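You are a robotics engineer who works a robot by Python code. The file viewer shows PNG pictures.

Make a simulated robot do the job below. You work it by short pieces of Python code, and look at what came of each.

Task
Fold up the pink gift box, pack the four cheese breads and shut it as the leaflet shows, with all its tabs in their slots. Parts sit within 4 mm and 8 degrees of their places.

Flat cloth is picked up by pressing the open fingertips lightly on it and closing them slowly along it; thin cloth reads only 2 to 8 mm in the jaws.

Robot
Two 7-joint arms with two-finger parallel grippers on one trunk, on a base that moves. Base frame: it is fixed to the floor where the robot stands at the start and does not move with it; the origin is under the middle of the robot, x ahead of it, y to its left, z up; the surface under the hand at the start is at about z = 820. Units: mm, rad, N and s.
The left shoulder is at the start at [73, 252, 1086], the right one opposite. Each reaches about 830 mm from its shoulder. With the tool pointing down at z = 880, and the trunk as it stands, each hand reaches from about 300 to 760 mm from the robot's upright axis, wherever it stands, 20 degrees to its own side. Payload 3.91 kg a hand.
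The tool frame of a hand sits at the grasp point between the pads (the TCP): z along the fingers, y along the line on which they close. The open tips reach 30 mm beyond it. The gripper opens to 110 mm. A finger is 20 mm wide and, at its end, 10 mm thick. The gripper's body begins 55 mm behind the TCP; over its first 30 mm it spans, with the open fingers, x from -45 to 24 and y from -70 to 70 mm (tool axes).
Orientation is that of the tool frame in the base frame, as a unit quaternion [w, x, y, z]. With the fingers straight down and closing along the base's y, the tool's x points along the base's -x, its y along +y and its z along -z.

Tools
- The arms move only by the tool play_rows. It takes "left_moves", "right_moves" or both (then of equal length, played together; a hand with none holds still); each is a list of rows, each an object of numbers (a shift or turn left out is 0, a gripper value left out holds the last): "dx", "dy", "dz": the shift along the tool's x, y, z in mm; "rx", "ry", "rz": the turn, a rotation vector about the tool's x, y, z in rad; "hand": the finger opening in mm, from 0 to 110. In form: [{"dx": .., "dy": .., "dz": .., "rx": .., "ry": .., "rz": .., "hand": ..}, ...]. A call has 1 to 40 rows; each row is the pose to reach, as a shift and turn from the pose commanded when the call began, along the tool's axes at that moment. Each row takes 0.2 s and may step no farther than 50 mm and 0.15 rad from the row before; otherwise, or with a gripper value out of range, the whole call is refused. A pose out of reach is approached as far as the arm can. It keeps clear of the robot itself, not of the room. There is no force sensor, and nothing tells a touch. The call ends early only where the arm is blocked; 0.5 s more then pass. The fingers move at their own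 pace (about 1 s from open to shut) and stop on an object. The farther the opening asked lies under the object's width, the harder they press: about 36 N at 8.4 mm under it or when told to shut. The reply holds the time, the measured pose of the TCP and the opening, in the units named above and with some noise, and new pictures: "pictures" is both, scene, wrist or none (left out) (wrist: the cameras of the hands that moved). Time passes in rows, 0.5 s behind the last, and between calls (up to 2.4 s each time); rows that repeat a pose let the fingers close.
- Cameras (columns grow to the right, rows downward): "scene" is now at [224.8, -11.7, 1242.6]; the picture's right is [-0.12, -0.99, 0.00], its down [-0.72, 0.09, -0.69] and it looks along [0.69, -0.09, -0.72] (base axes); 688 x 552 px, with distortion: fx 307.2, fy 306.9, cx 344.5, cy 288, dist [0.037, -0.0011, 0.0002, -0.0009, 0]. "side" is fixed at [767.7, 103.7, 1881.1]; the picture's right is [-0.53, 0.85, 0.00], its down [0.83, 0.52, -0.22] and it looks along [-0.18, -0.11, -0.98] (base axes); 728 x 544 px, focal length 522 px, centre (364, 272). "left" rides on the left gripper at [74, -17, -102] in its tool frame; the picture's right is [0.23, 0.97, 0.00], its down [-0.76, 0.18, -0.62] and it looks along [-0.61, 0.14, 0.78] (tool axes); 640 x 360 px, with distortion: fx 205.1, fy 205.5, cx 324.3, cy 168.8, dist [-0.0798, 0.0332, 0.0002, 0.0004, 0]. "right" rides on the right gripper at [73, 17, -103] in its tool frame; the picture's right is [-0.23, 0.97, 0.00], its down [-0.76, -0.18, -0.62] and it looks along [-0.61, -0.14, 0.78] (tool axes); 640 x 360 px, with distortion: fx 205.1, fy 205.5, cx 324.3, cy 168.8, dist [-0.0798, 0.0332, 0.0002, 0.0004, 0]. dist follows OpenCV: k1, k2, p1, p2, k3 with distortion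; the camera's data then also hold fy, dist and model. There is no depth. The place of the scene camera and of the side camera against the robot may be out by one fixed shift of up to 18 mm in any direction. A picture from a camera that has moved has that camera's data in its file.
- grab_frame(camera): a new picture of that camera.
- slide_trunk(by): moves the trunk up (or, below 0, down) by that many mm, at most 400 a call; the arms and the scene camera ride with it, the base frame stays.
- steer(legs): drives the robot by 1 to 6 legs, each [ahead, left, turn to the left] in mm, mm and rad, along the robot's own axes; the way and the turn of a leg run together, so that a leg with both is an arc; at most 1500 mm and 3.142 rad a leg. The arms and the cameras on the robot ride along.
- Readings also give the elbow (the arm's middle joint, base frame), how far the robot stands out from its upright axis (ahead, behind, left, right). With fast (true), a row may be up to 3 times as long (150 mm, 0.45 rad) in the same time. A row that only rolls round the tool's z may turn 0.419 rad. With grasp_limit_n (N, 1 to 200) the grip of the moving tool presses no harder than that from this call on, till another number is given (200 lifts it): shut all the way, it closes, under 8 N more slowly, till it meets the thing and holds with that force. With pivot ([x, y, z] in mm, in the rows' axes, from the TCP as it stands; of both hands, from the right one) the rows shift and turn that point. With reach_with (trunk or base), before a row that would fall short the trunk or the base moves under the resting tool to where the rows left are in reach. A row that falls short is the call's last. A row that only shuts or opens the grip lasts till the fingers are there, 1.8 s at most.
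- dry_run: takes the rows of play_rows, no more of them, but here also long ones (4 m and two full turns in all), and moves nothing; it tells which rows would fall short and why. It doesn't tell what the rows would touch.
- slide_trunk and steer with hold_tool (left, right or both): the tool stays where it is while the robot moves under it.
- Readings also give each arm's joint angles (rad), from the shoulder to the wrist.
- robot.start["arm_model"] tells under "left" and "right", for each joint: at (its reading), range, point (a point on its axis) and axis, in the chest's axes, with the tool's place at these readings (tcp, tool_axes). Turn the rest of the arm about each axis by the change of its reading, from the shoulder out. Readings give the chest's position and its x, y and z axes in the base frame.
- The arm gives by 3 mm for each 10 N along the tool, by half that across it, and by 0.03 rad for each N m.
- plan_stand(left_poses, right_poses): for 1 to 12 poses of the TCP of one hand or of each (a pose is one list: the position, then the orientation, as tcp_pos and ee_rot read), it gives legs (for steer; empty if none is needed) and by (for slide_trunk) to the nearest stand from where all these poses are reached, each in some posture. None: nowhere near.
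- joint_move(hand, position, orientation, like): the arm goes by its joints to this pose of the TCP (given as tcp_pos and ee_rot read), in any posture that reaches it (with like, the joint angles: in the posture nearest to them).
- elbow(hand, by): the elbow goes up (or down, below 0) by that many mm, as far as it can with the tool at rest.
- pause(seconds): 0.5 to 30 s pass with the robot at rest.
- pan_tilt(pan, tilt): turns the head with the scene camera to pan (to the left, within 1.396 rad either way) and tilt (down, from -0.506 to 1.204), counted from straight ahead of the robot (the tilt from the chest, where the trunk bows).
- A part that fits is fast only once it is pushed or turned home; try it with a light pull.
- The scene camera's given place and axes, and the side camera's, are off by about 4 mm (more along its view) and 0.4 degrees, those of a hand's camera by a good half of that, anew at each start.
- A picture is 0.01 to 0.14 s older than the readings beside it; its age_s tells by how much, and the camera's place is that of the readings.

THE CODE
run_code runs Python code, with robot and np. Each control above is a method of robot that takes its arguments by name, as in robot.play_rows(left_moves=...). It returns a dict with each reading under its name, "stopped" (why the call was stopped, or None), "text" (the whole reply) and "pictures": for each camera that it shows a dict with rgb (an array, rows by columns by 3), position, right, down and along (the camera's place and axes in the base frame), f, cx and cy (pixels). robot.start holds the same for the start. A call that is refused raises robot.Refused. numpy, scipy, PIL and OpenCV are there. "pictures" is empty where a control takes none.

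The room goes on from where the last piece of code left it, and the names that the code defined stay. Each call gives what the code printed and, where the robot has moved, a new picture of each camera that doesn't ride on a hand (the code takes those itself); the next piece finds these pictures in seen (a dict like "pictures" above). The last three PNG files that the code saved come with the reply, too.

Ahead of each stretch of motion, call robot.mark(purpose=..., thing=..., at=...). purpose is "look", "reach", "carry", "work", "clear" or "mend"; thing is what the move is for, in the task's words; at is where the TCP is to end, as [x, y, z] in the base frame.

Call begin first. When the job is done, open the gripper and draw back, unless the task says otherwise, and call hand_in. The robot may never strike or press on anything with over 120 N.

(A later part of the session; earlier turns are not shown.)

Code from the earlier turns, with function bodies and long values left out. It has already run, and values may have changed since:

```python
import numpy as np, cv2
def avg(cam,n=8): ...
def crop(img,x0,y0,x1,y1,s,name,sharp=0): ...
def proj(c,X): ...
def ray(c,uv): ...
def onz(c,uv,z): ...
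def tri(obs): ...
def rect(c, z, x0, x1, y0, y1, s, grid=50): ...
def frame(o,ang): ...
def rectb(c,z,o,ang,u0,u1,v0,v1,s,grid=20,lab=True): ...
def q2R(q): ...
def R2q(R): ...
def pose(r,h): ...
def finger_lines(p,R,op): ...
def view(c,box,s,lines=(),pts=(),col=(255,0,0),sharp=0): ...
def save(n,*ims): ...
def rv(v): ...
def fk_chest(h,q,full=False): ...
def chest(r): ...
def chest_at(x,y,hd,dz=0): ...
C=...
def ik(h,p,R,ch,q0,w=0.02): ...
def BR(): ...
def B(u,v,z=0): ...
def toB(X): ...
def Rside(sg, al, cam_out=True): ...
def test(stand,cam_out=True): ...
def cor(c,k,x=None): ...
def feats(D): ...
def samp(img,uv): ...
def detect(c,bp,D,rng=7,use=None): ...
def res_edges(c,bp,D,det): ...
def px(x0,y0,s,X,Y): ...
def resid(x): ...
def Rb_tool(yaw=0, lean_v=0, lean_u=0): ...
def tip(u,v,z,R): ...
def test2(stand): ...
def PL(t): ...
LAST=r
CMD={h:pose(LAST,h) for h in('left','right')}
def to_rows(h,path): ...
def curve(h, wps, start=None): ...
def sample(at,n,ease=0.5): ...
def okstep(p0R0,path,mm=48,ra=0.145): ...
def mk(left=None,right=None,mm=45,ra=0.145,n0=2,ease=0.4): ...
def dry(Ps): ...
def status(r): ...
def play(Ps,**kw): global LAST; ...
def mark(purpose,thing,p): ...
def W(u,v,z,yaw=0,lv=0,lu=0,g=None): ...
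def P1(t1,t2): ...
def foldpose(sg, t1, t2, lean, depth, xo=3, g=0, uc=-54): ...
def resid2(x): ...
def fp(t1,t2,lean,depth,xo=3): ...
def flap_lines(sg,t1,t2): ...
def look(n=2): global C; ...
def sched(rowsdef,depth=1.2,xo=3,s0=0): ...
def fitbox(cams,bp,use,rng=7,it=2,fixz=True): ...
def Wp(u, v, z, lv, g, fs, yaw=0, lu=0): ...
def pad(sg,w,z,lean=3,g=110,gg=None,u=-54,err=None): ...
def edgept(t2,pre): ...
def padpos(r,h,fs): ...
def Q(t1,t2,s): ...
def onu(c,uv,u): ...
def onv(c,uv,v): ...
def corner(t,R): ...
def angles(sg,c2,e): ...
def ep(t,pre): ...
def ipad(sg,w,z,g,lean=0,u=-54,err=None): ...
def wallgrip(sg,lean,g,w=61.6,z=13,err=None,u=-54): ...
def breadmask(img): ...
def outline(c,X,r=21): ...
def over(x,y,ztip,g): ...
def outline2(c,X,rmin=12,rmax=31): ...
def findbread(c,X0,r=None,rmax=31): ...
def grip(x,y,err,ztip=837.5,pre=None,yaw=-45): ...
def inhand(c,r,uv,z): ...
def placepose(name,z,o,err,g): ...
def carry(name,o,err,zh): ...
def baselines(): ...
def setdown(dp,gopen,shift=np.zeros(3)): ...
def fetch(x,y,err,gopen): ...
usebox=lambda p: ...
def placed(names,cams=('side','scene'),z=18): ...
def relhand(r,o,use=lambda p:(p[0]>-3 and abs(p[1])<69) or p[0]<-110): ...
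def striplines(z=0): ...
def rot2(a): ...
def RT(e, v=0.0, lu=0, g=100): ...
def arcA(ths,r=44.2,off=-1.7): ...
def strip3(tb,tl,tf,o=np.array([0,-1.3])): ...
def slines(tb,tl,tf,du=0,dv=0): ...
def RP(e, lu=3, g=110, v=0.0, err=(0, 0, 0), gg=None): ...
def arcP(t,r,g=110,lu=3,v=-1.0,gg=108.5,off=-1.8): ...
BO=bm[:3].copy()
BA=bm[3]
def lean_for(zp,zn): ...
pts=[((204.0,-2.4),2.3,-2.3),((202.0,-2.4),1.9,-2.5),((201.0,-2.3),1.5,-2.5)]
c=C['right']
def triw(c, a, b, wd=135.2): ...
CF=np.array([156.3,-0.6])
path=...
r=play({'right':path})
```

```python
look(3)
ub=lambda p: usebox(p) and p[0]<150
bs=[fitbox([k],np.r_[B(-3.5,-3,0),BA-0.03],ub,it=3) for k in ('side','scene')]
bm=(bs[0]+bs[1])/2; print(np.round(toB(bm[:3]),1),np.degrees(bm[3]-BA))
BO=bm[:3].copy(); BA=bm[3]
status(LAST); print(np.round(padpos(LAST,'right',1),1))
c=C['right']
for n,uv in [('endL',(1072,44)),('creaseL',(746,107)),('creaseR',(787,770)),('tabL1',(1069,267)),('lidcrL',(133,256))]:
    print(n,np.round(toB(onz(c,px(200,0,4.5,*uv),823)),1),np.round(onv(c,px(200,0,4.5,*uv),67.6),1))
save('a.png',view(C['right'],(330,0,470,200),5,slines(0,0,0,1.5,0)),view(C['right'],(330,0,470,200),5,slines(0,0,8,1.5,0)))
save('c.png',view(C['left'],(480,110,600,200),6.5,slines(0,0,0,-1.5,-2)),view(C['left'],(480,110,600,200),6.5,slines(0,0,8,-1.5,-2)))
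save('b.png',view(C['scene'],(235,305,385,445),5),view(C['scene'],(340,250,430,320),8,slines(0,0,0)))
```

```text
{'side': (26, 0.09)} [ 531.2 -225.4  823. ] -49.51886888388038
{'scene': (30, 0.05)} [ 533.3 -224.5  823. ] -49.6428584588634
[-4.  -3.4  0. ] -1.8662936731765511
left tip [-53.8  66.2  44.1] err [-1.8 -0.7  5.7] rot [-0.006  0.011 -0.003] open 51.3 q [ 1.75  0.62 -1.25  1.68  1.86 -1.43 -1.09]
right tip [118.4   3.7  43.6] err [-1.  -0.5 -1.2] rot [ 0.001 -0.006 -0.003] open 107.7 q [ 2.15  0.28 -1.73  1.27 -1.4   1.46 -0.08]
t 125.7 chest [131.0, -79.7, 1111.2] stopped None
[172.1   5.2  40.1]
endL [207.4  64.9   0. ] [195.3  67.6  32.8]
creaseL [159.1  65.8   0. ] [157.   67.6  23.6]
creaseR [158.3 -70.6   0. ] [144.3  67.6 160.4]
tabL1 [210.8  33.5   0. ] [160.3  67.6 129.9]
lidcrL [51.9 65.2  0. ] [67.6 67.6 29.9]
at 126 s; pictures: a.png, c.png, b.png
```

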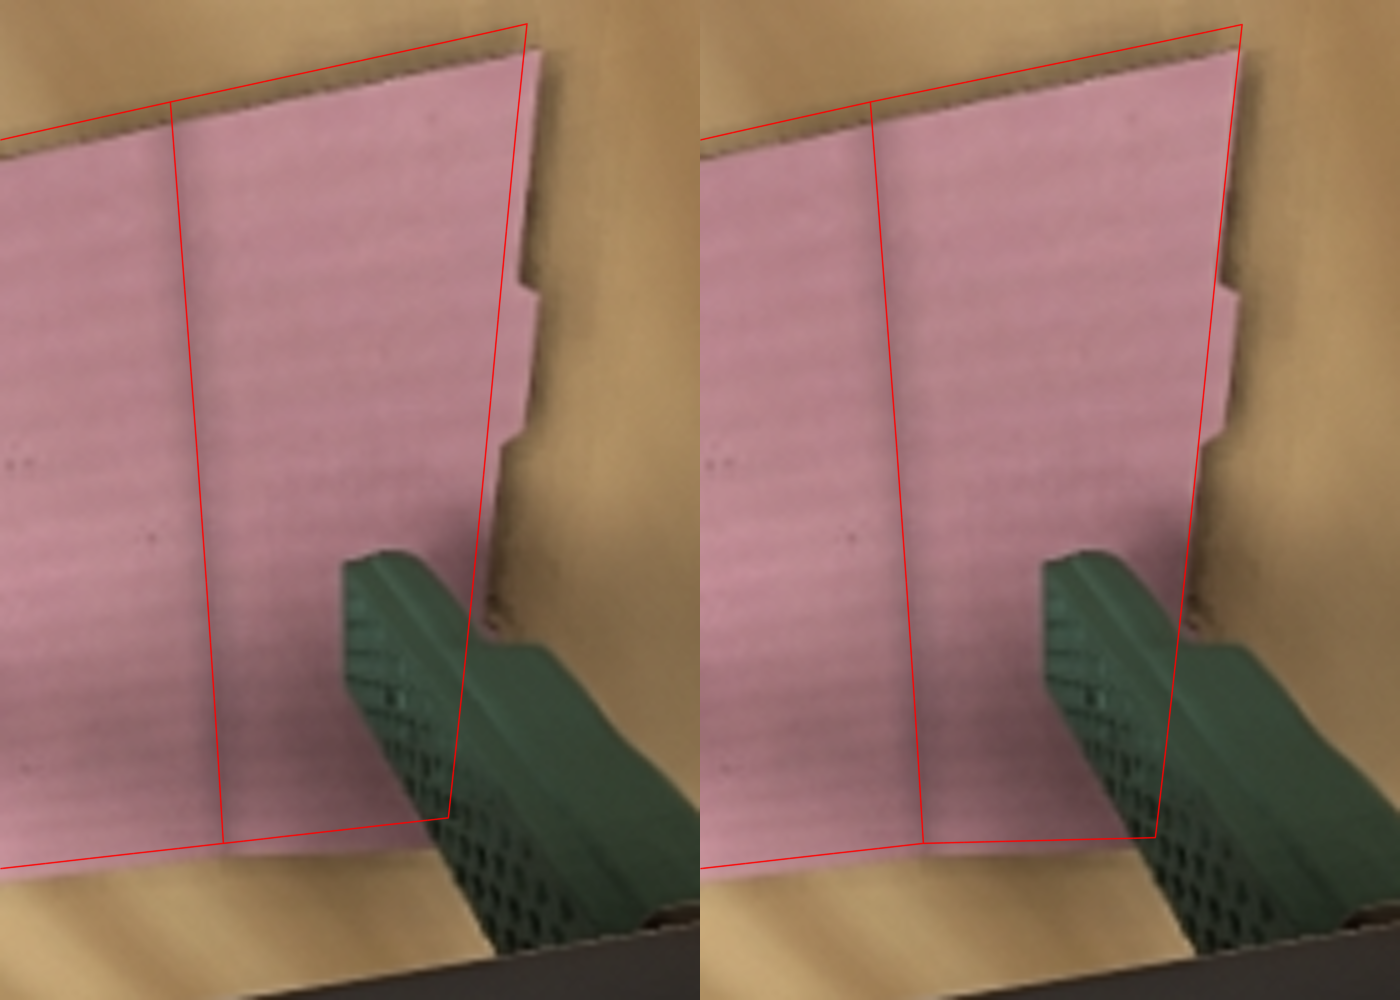

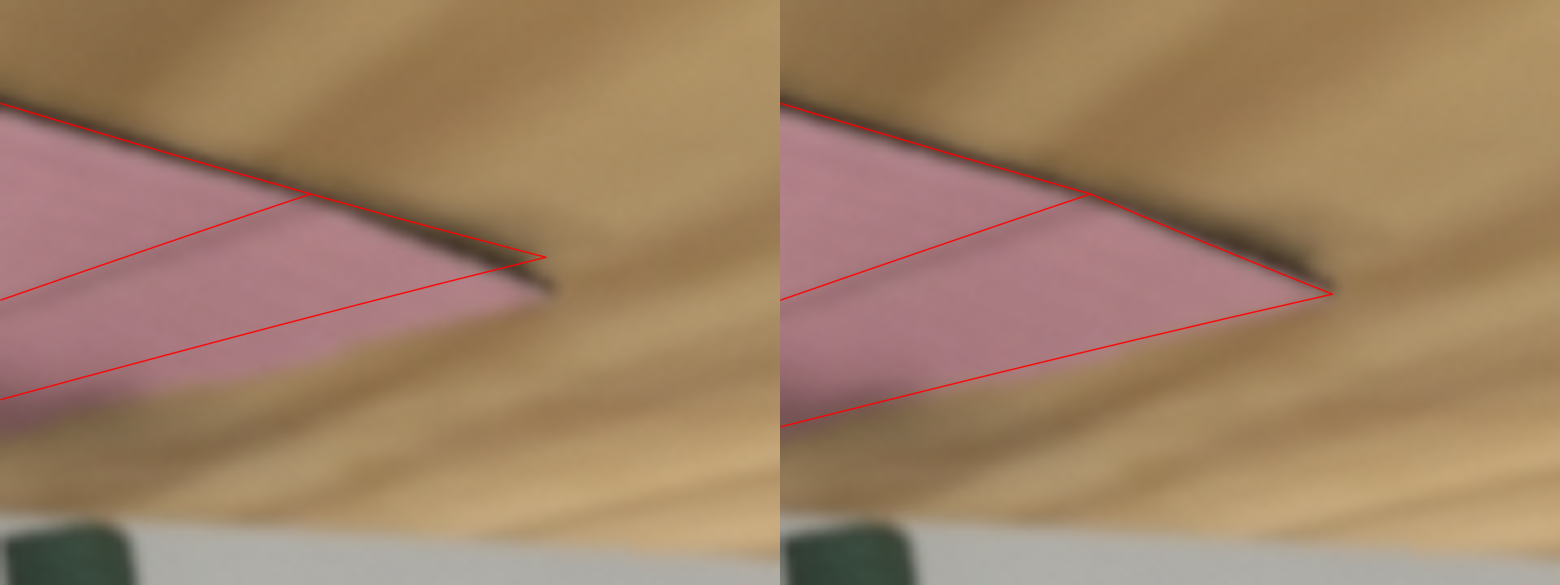

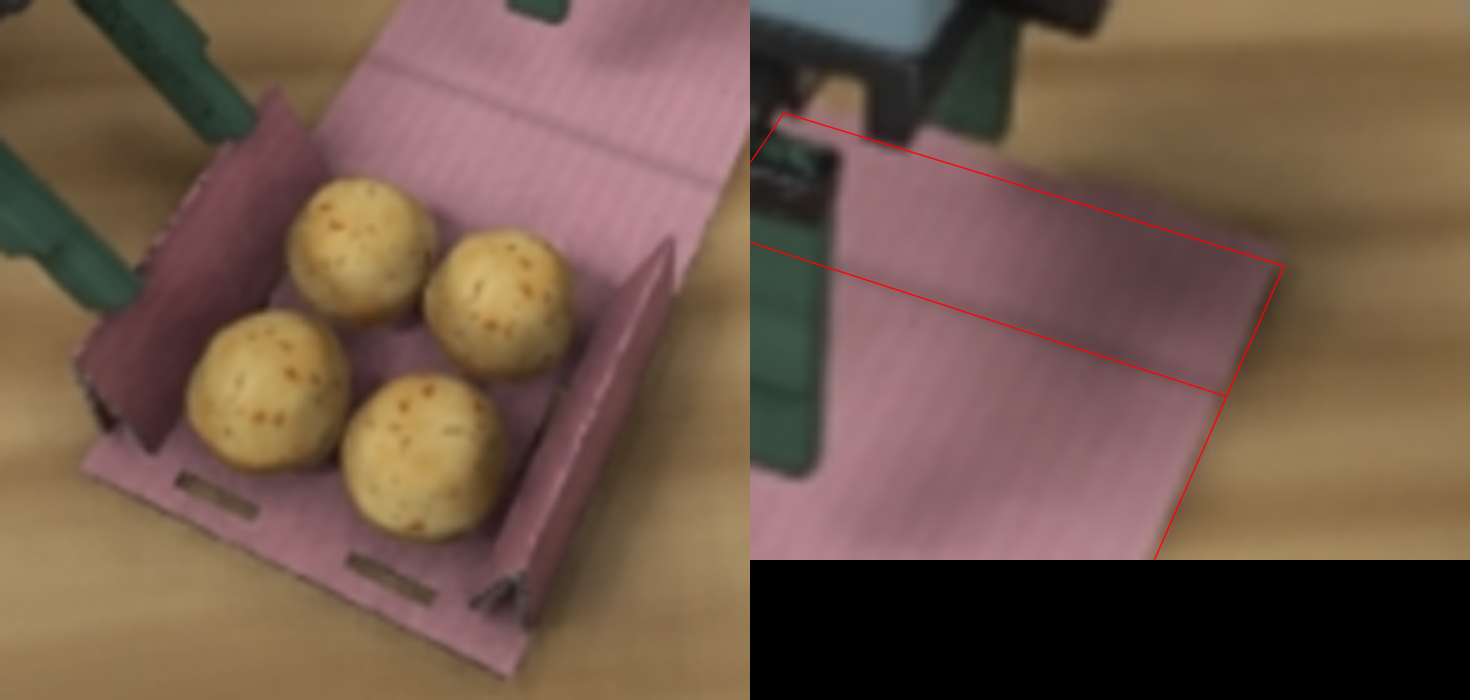

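```python
Ps=mk(right=[RP((197,32),3.5,110,v=30,gg=108.3),RP((210.5,14),3,110,v=49,gg=108.3),RP((209,-1.2),3,110,v=50.5,gg=108.3)],mm=24,ease=0.3)
Ps['right']+=[RP((205.2,-1.8),3,110,v=50.5,gg=108.3)]
n=len(Ps['right']); print(n,[np.round(toB(p+R@[0,54,30]),1).tolist() for p,R,g in Ps['right']])
pL,RL=CMD['left']; dL=BR()@np.array([-0.8,-0.7,-1.0])
Ps['left']=[(pL+dL*min(1,(i+1)/n),RL,51) for i in range(n)]
d=dry(Ps)
if 'every row' in d['text']:
    mark('mend','pink gift box front wall',Ps['right'][-1][0])
    r=play(Ps); print(np.round(padpos(r,'right',1),1),np.round(padpos(r,'right',-1),1))
    look(2)
    save('a.png',view(C['right'],(280,40,500,240),5))
    save('b.png',rectb(C['right'],823+6.5,BO,BA,140,230,-40,90,9,5))
    save('c.png',view(C['left'],(440,80,640,220),7))
```

```text
5 [[185.8, 18.0, 37.9], [199.5, 33.2, 30.2], [210.3, 48.5, 16.1], [208.9, 50.5, -1.2], [205.1, 50.5, -1.8]]
every row is in reach
left tip [-53.6  66.1  44. ] err [-0.8 -0.   6.6] rot [-0.006  0.011 -0.003] open 51.3 q [ 1.75  0.62 -1.25  1.68  1.86 -1.43 -1.09]
right tip [150.7  50.3  -0.3] err [-0.4 -0.3 -1.3] rot [ 0.005  0.001 -0.001] open 108.1 q [ 2.06  0.07 -1.74  0.84 -1.43  1.44 -0.26]
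t 126.9 chest [131.1, -79.9, 1111.2] stopped None
[204.6  50.3  -3.2] [96.7 50.3  2.6]
at 127 s; pictures: scene, side, a.png, b.png, c.png
```

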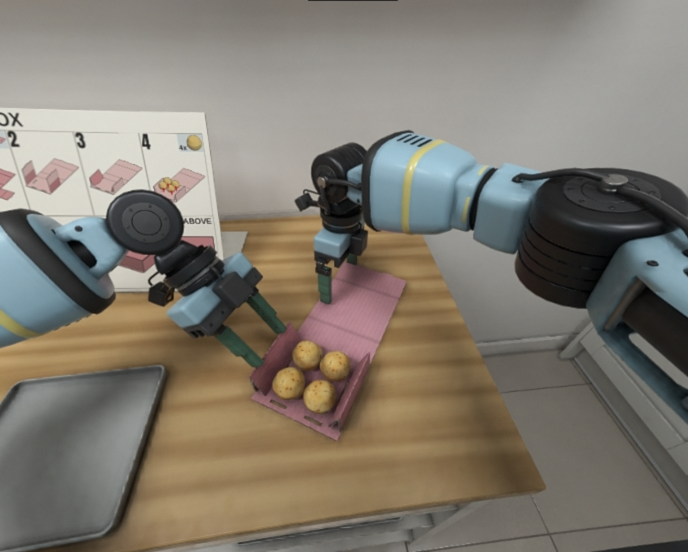

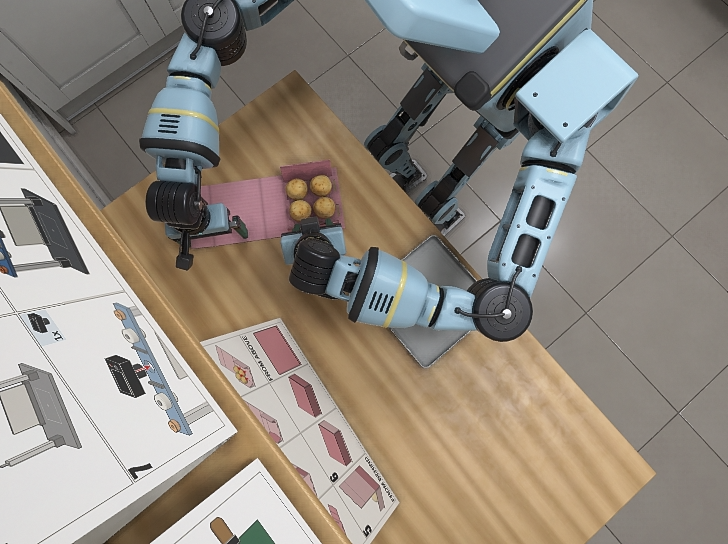

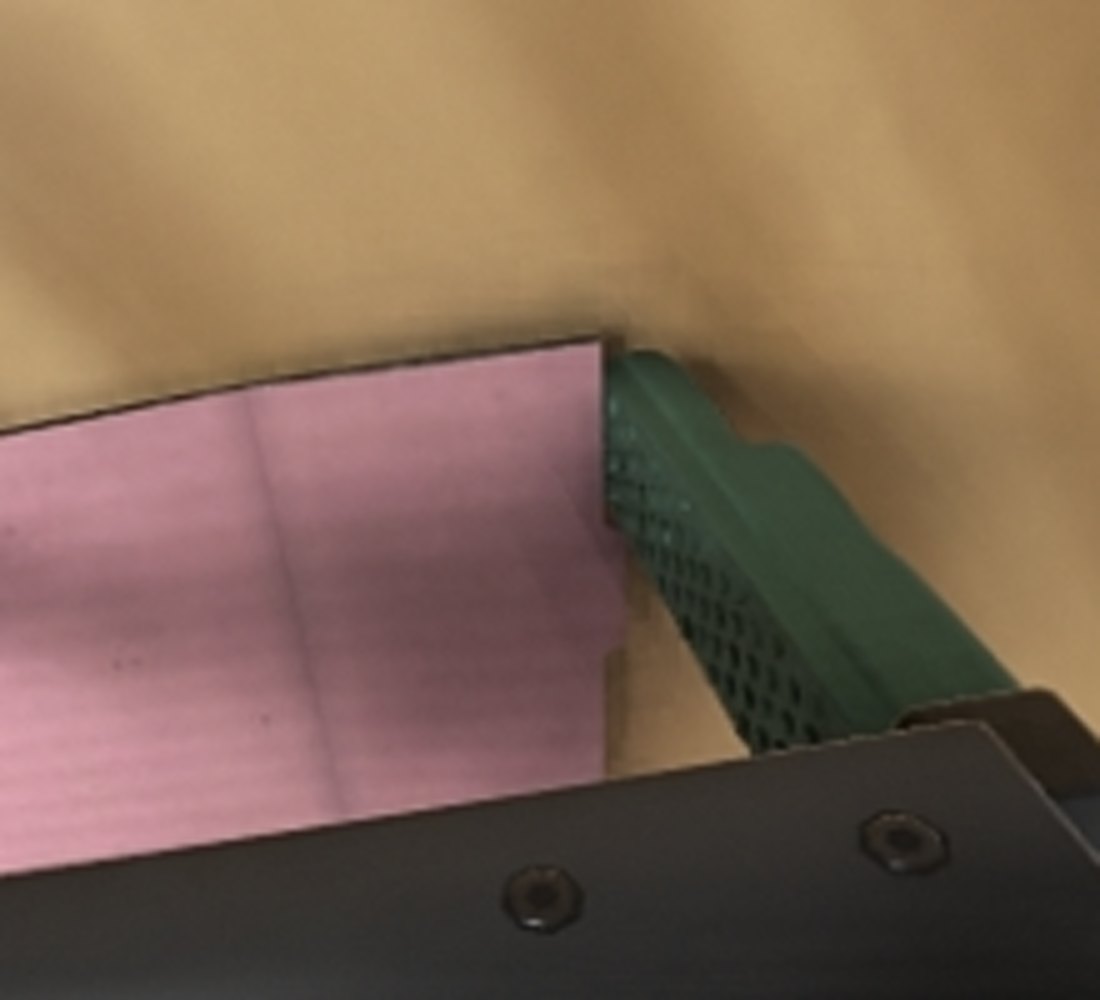

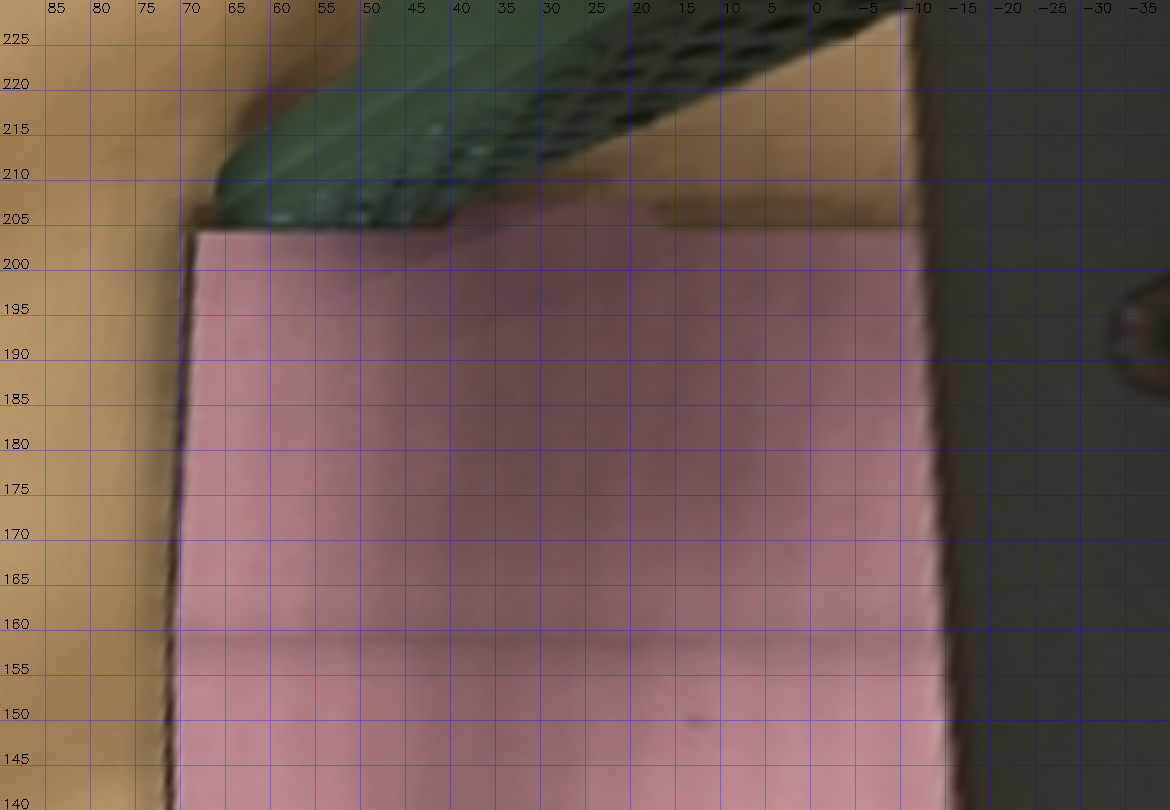

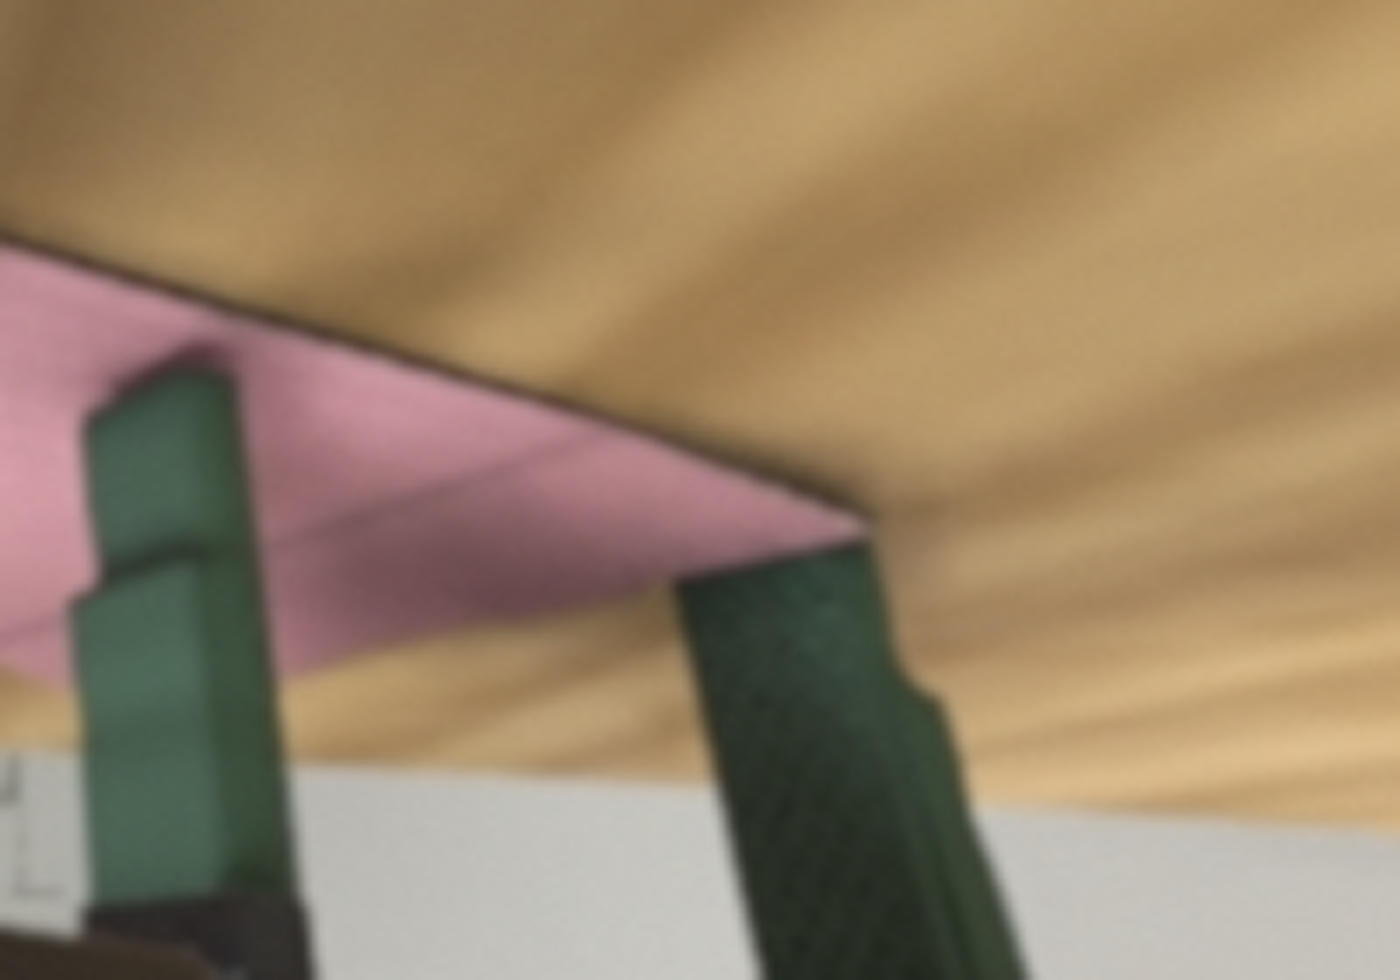

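```python
CR=np.array([156.4,-1.3]); EC=np.array([0.7,1.3])
def tipA(t,pre,lu,d=6.8): l=np.radians(lu); return CR+rot2(t)@[47.4-pre,-1.3]-d*np.array([np.sin(l),np.cos(l)])+EC
pts=[(tipA(8,1.2,3),3),(tipA(10,2.2,3),3)]+[(tipA(t,2.3,lu),lu) for t,lu in [(16,3),(24,3.5),(33,4),(42,5),(51,6),(59,7)]]+[((174.5,33.5),7),((168.5,34),6)]
print([(np.round(e,1).tolist(),l) for e,l in pts])
path=[RP(e,lu,110,v=50.5,gg=108.3) for e,lu in pts]
d=dry({'right':path})
if 'every row' in d['text']:
    mark('work','pink gift box front wall',RP((127,21),3,60,v=50.5)[0])
    r=play({'right':path}); print(np.round(padpos(r,'right',1),1),np.round(padpos(r,'right',-1),1))
    look(1)
    save('a.png',view(C['right'],(200,0,500,230),4.5,slines(0,0,75,1.7,0)))
    save('c.png',view(C['left'],(320,60,640,260),4.6,slines(0,0,75,-1.5,-2)))
```

```text
[([202.7, -1.6], 3), ([201.5, -0.2], 3), ([200.5, 4.4], 3), ([198.4, 10.4], 3.5), ([195.2, 16.7], 4), ([190.9, 22.4], 5), ([185.8, 27.5], 6), ([180.6, 31.2], 7), ([174.5, 33.5], 7), ([168.5, 34.0], 6)]
every row is in reach
left tip [-53.4  66.4  44.1] err [-0.6  0.3  6.6] rot [-0.008  0.012 -0.003] open 51.6 q [ 1.74  0.62 -1.26  1.68  1.85 -1.42 -1.1 ]
right tip [115.4  51.7  39.6] err [0.4 1.2 0. ] rot [ 0.    -0.011 -0.004] open 107.9 q [ 2.12  0.11 -1.73  1.   -1.36  1.48 -0.15]
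t 129.2 chest [130.0, -78.5, 1113.4] stopped None
[169.1  51.5  34.6] [61.7 51.9 44.7]
at 129 s; pictures: scene, side, a.png, c.png
```

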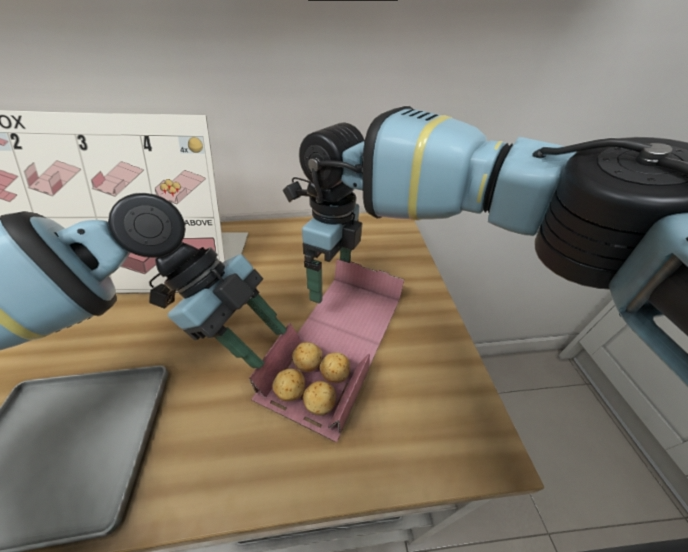

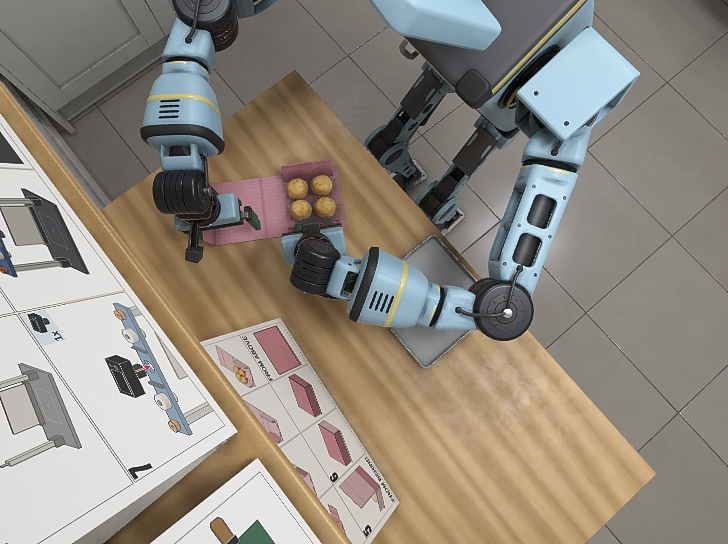

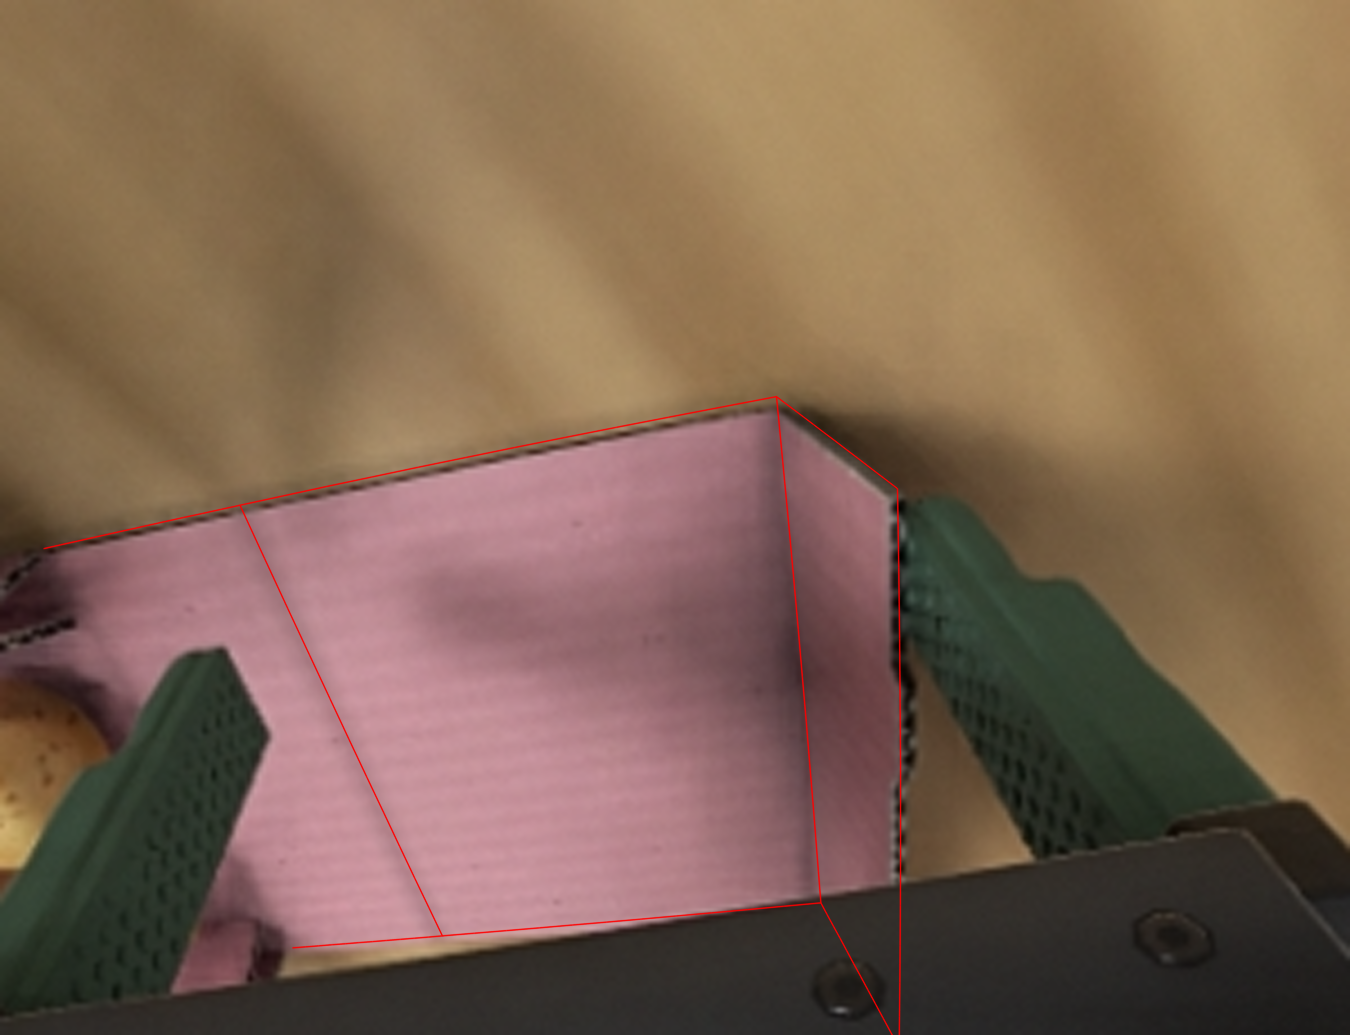

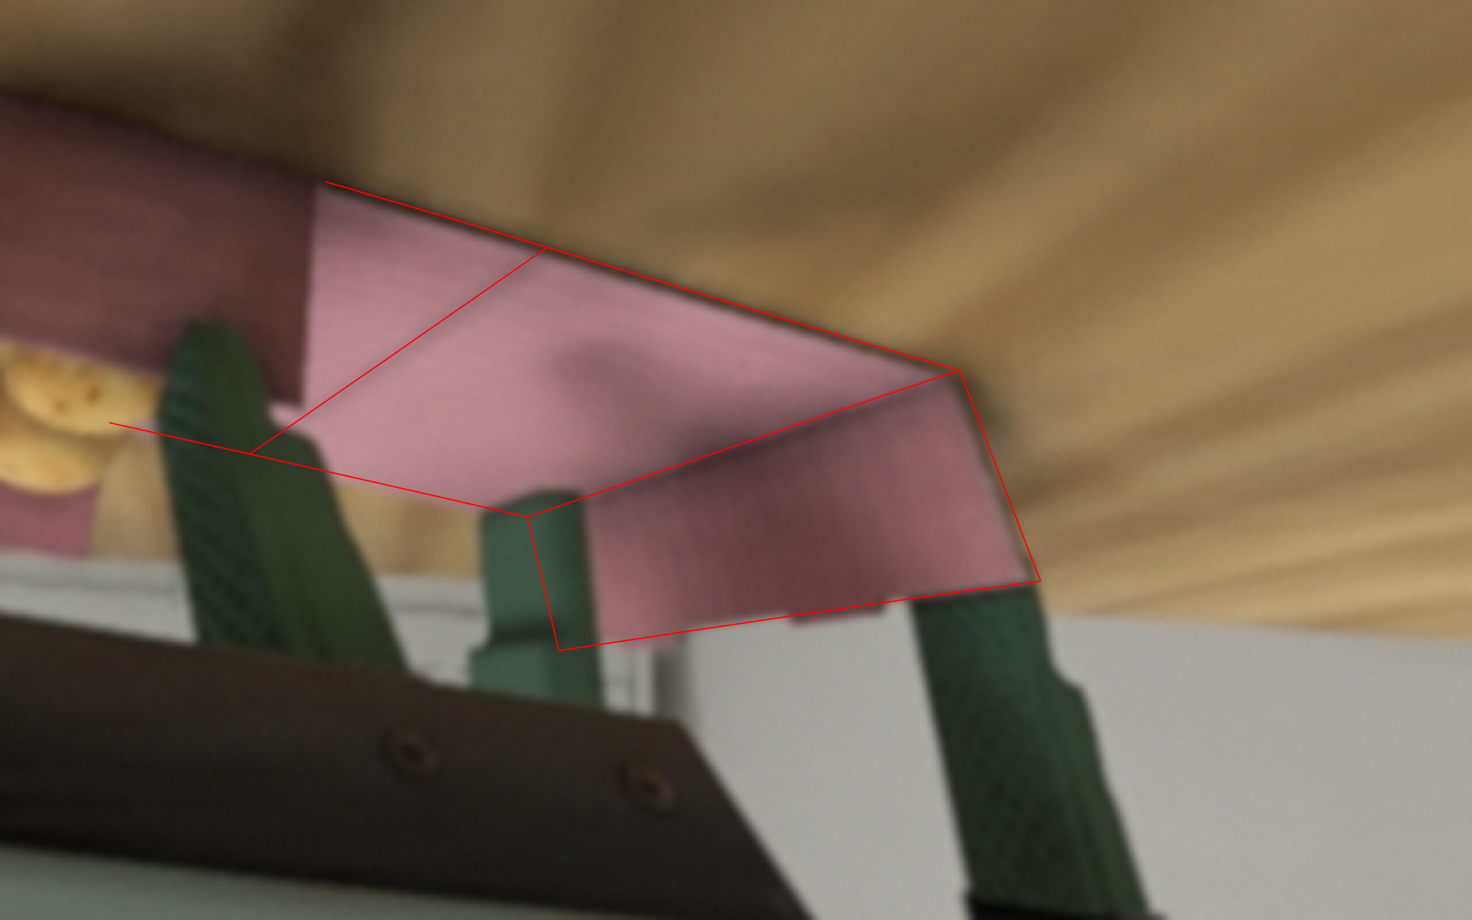

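```python
def PA(t,s): return CR+rot2(t)@[s,-1.3]
st=[(84,36,6,100,(0,0.3)),(95,36,5.5,88,(0,0.3)),(106,36,5,76,(0,0.2)),(117,36,4.5,66,(0,0)),(127,36,4,62,(0,-0.3)),(136,36,3.5,62,(0,-0.5)),(143,36,3,62,(0,-0.6)),(146,36,3,62,(0,-0.7))]
path=[RP(PA(t,s)+np.array(e),lu,g,v=50.5) for t,s,lu,g,e in st]
print([np.round(PA(t,s),1).tolist() for t,s,*_ in st])
d=dry({'right':path})
if 'every row' in d['text']:
    r=play({'right':path}); print(np.round(padpos(r,'right',1),1),np.round(padpos(r,'right',-1),1))
    look(1)
    save('a.png',view(C['right'],(200,40,460,230),5.2,slines(0,0,146,1.7,-1)))
    save('c.png',view(C['left'],(420,80,620,220),7,slines(0,0,146,-2.5,-3)))
```

```text
[[161.5, 34.4], [154.6, 34.7], [147.7, 33.7], [141.2, 31.4], [135.8, 28.2], [131.4, 24.6], [128.4, 21.4], [127.3, 19.9]]
every row is in reach
left tip [-53.3  66.4  44.1] err [-0.5  0.2  6.7] rot [-0.005  0.013 -0.004] open 51.6 q [ 1.74  0.62 -1.26  1.68  1.85 -1.42 -1.1 ]
right tip [98.  51.4 25.4] err [1.4 0.8 4.6] rot [ 0.002 -0.011 -0.003] open 62.5 q [ 2.12  0.12 -1.76  1.12 -1.42  1.42 -0.04]
t 131.3 chest [129.7, -78.6, 1113.4] stopped None
[129.2  51.3  24.1] [66.8 51.5 26.7]
at 131 s; pictures: scene, side, a.png, c.png
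```

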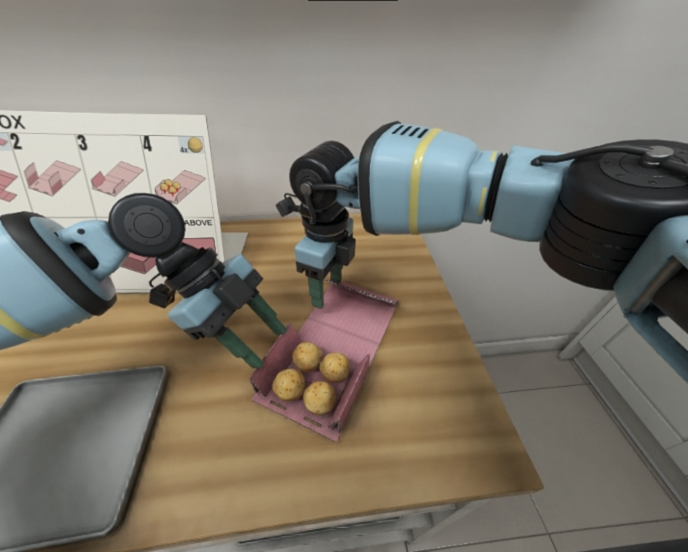

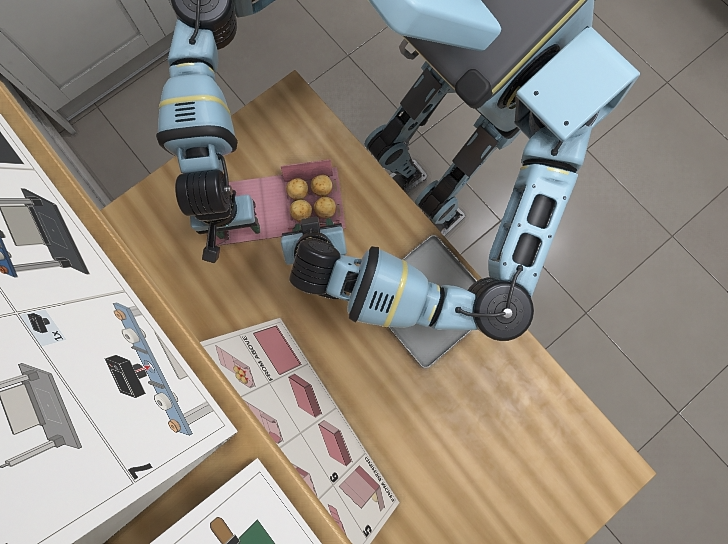

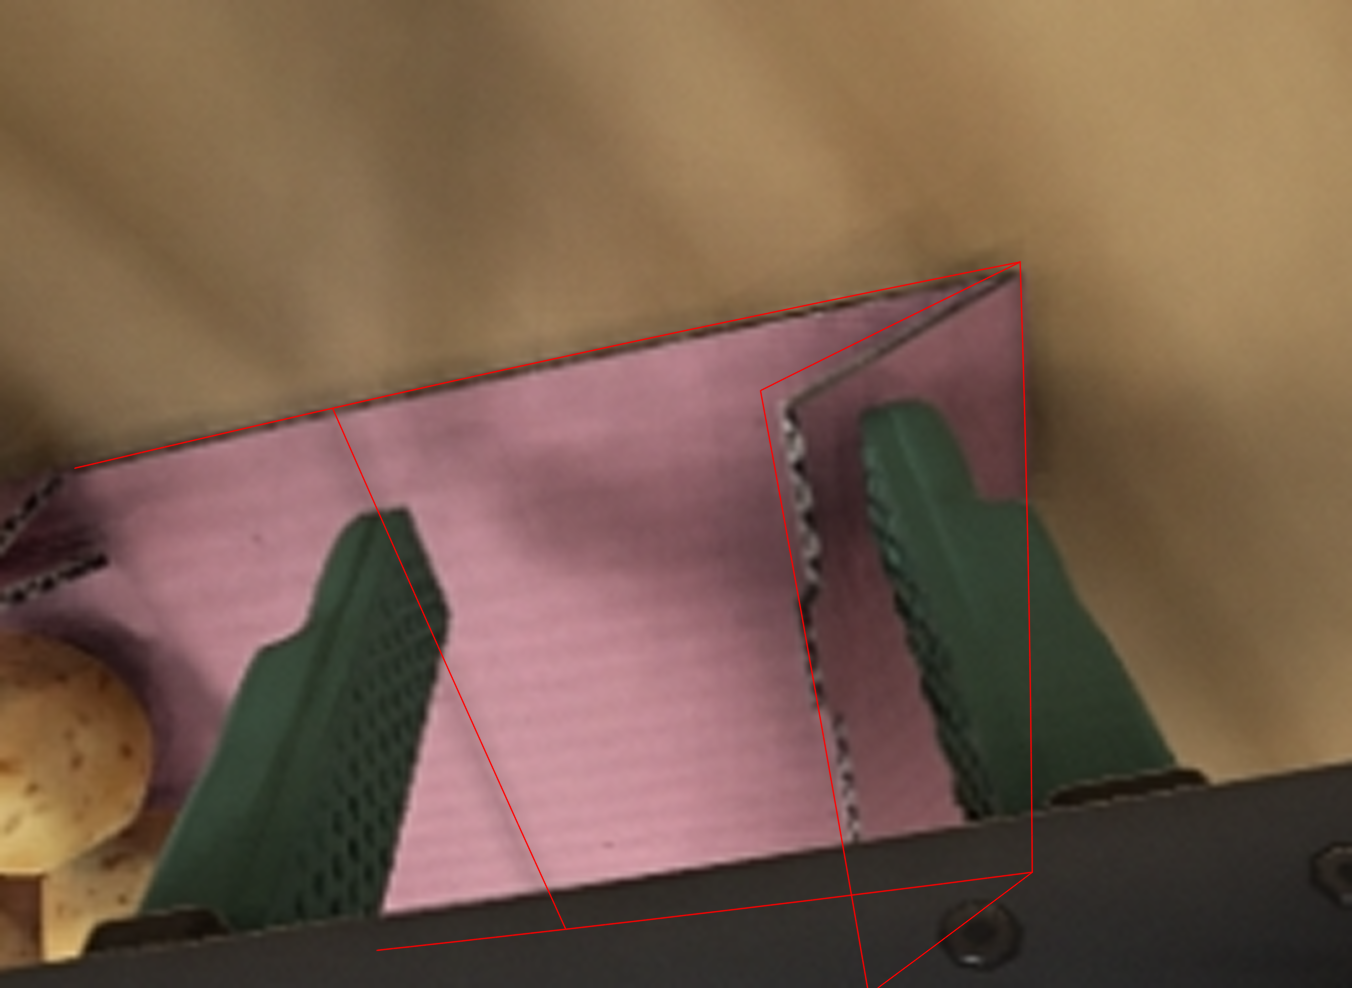

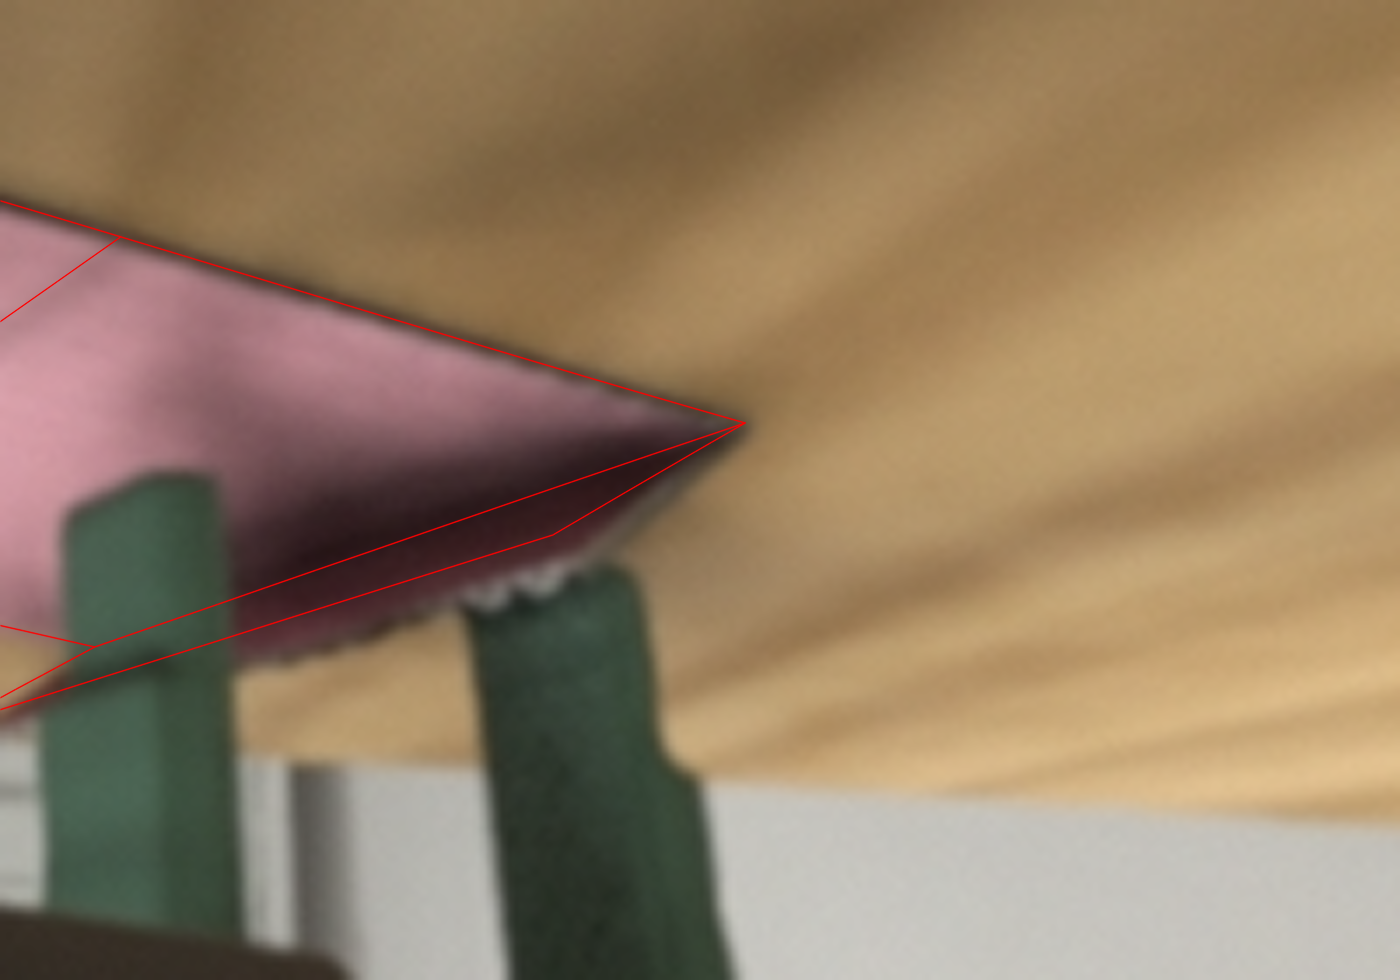

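```python
def fitang(c,uv_crease,uv_end,L=47.4,z0=-1.3):
    A=toB(onz(c,uv_crease,823+z0))
    d=BR().T@ray(c,uv_end); o=toB(c['position']); E=o+d*(A[1]-o[1])/d[1]
    ts=np.arange(0,180,0.25); er=[np.linalg.norm(proj(c,B(A[0]+L*np.cos(np.radians(t)),A[1],z0+L*np.sin(np.radians(t))))-uv_end) for t in ts]
    return np.round(A,1),np.round(E,1),ts[int(np.argmin(er))],round(min(er),2)
print(fitang(C['right'],px(200,40,5.2,1018,272),px(200,40,5.2,788,405)))
for k in ('side','scene'): bb=fitbox([k],np.r_[BO,BA],ub); print(k,np.round(toB(bb[:3]),1),np.degrees(bb[3]-BA))
```

```text
(array([158.1,  65.5,  -1.3]), array([122.3,  65.5,  28. ]), np.float64(139.5), np.float64(1.07))
{'side': (27, 0.09)} [ 529.9 -224.8  823. ] -49.84497952926766
side [-1.6 -1.8  0. ] -0.26411585789577424
{'scene': (27, 0.12)} [ 531.8 -223.9  823. ] -49.91220763009058
scene [-1.1  0.3  0. ] -0.33134395871869143
at 131 s; pictures: none, as the robot has not moved
```

```python
e0=PA(146,36)+[0,-0.7]
pts=[(e0+[-1.7,-2.3],3,62,50.5),(e0+[-2.5,-3.4],3,62,50.5),(e0+[-2.3,-3.0],3,62,50.5),
     (PA(138,36),3,62,50.5),(PA(121,36)+[0,0.5],3,62,50.5),(PA(104,36)+[0,0.5],3,62,50.5),((158,34),3,70,49),((165,27),3,88,37),((165,12),3,104,21),((162,1.5),3,110,15),((160,-1.8),3,110,15)]
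path=[RP(e,lu,g,v=v,gg=min(g,108.3)) for e,lu,g,v in pts]
print(okstep(CMD['right'],path))
d=dry({'right':path})
if 'every row' in d['text']:
    mark('work','pink gift box front wall',path[1][0])
    r=play({'right':path[:6]}); print(np.round(padpos(r,'right',1),1))
    look(1)
    save('a.png',view(C['right'],(200,40,460,230),5.2,slines(0,0,100,1.4,-2.5)))
    save('c.png',view(C['left'],(420,80,620,220),7,slines(0,0,100,-2.5,-3.5)))
```

```text
True
every row is in reach
left tip [-53.2  66.3  44. ] err [-0.5  0.2  6.6] rot [-0.007  0.01  -0.   ] open 51.6 q [ 1.74  0.62 -1.26  1.68  1.85 -1.42 -1.09]
right tip [115.5  50.6  36.8] err [-2.4 -0.   0.8] rot [ 0.004  0.004 -0.001] open 61.6 q [ 2.13  0.11 -1.74  1.03 -1.4   1.45 -0.12]
t 133.0 chest [130.0, -78.4, 1113.3] stopped None
[146.3  50.6  35.1]
at 133 s; pictures: scene, side, a.png, c.png
```

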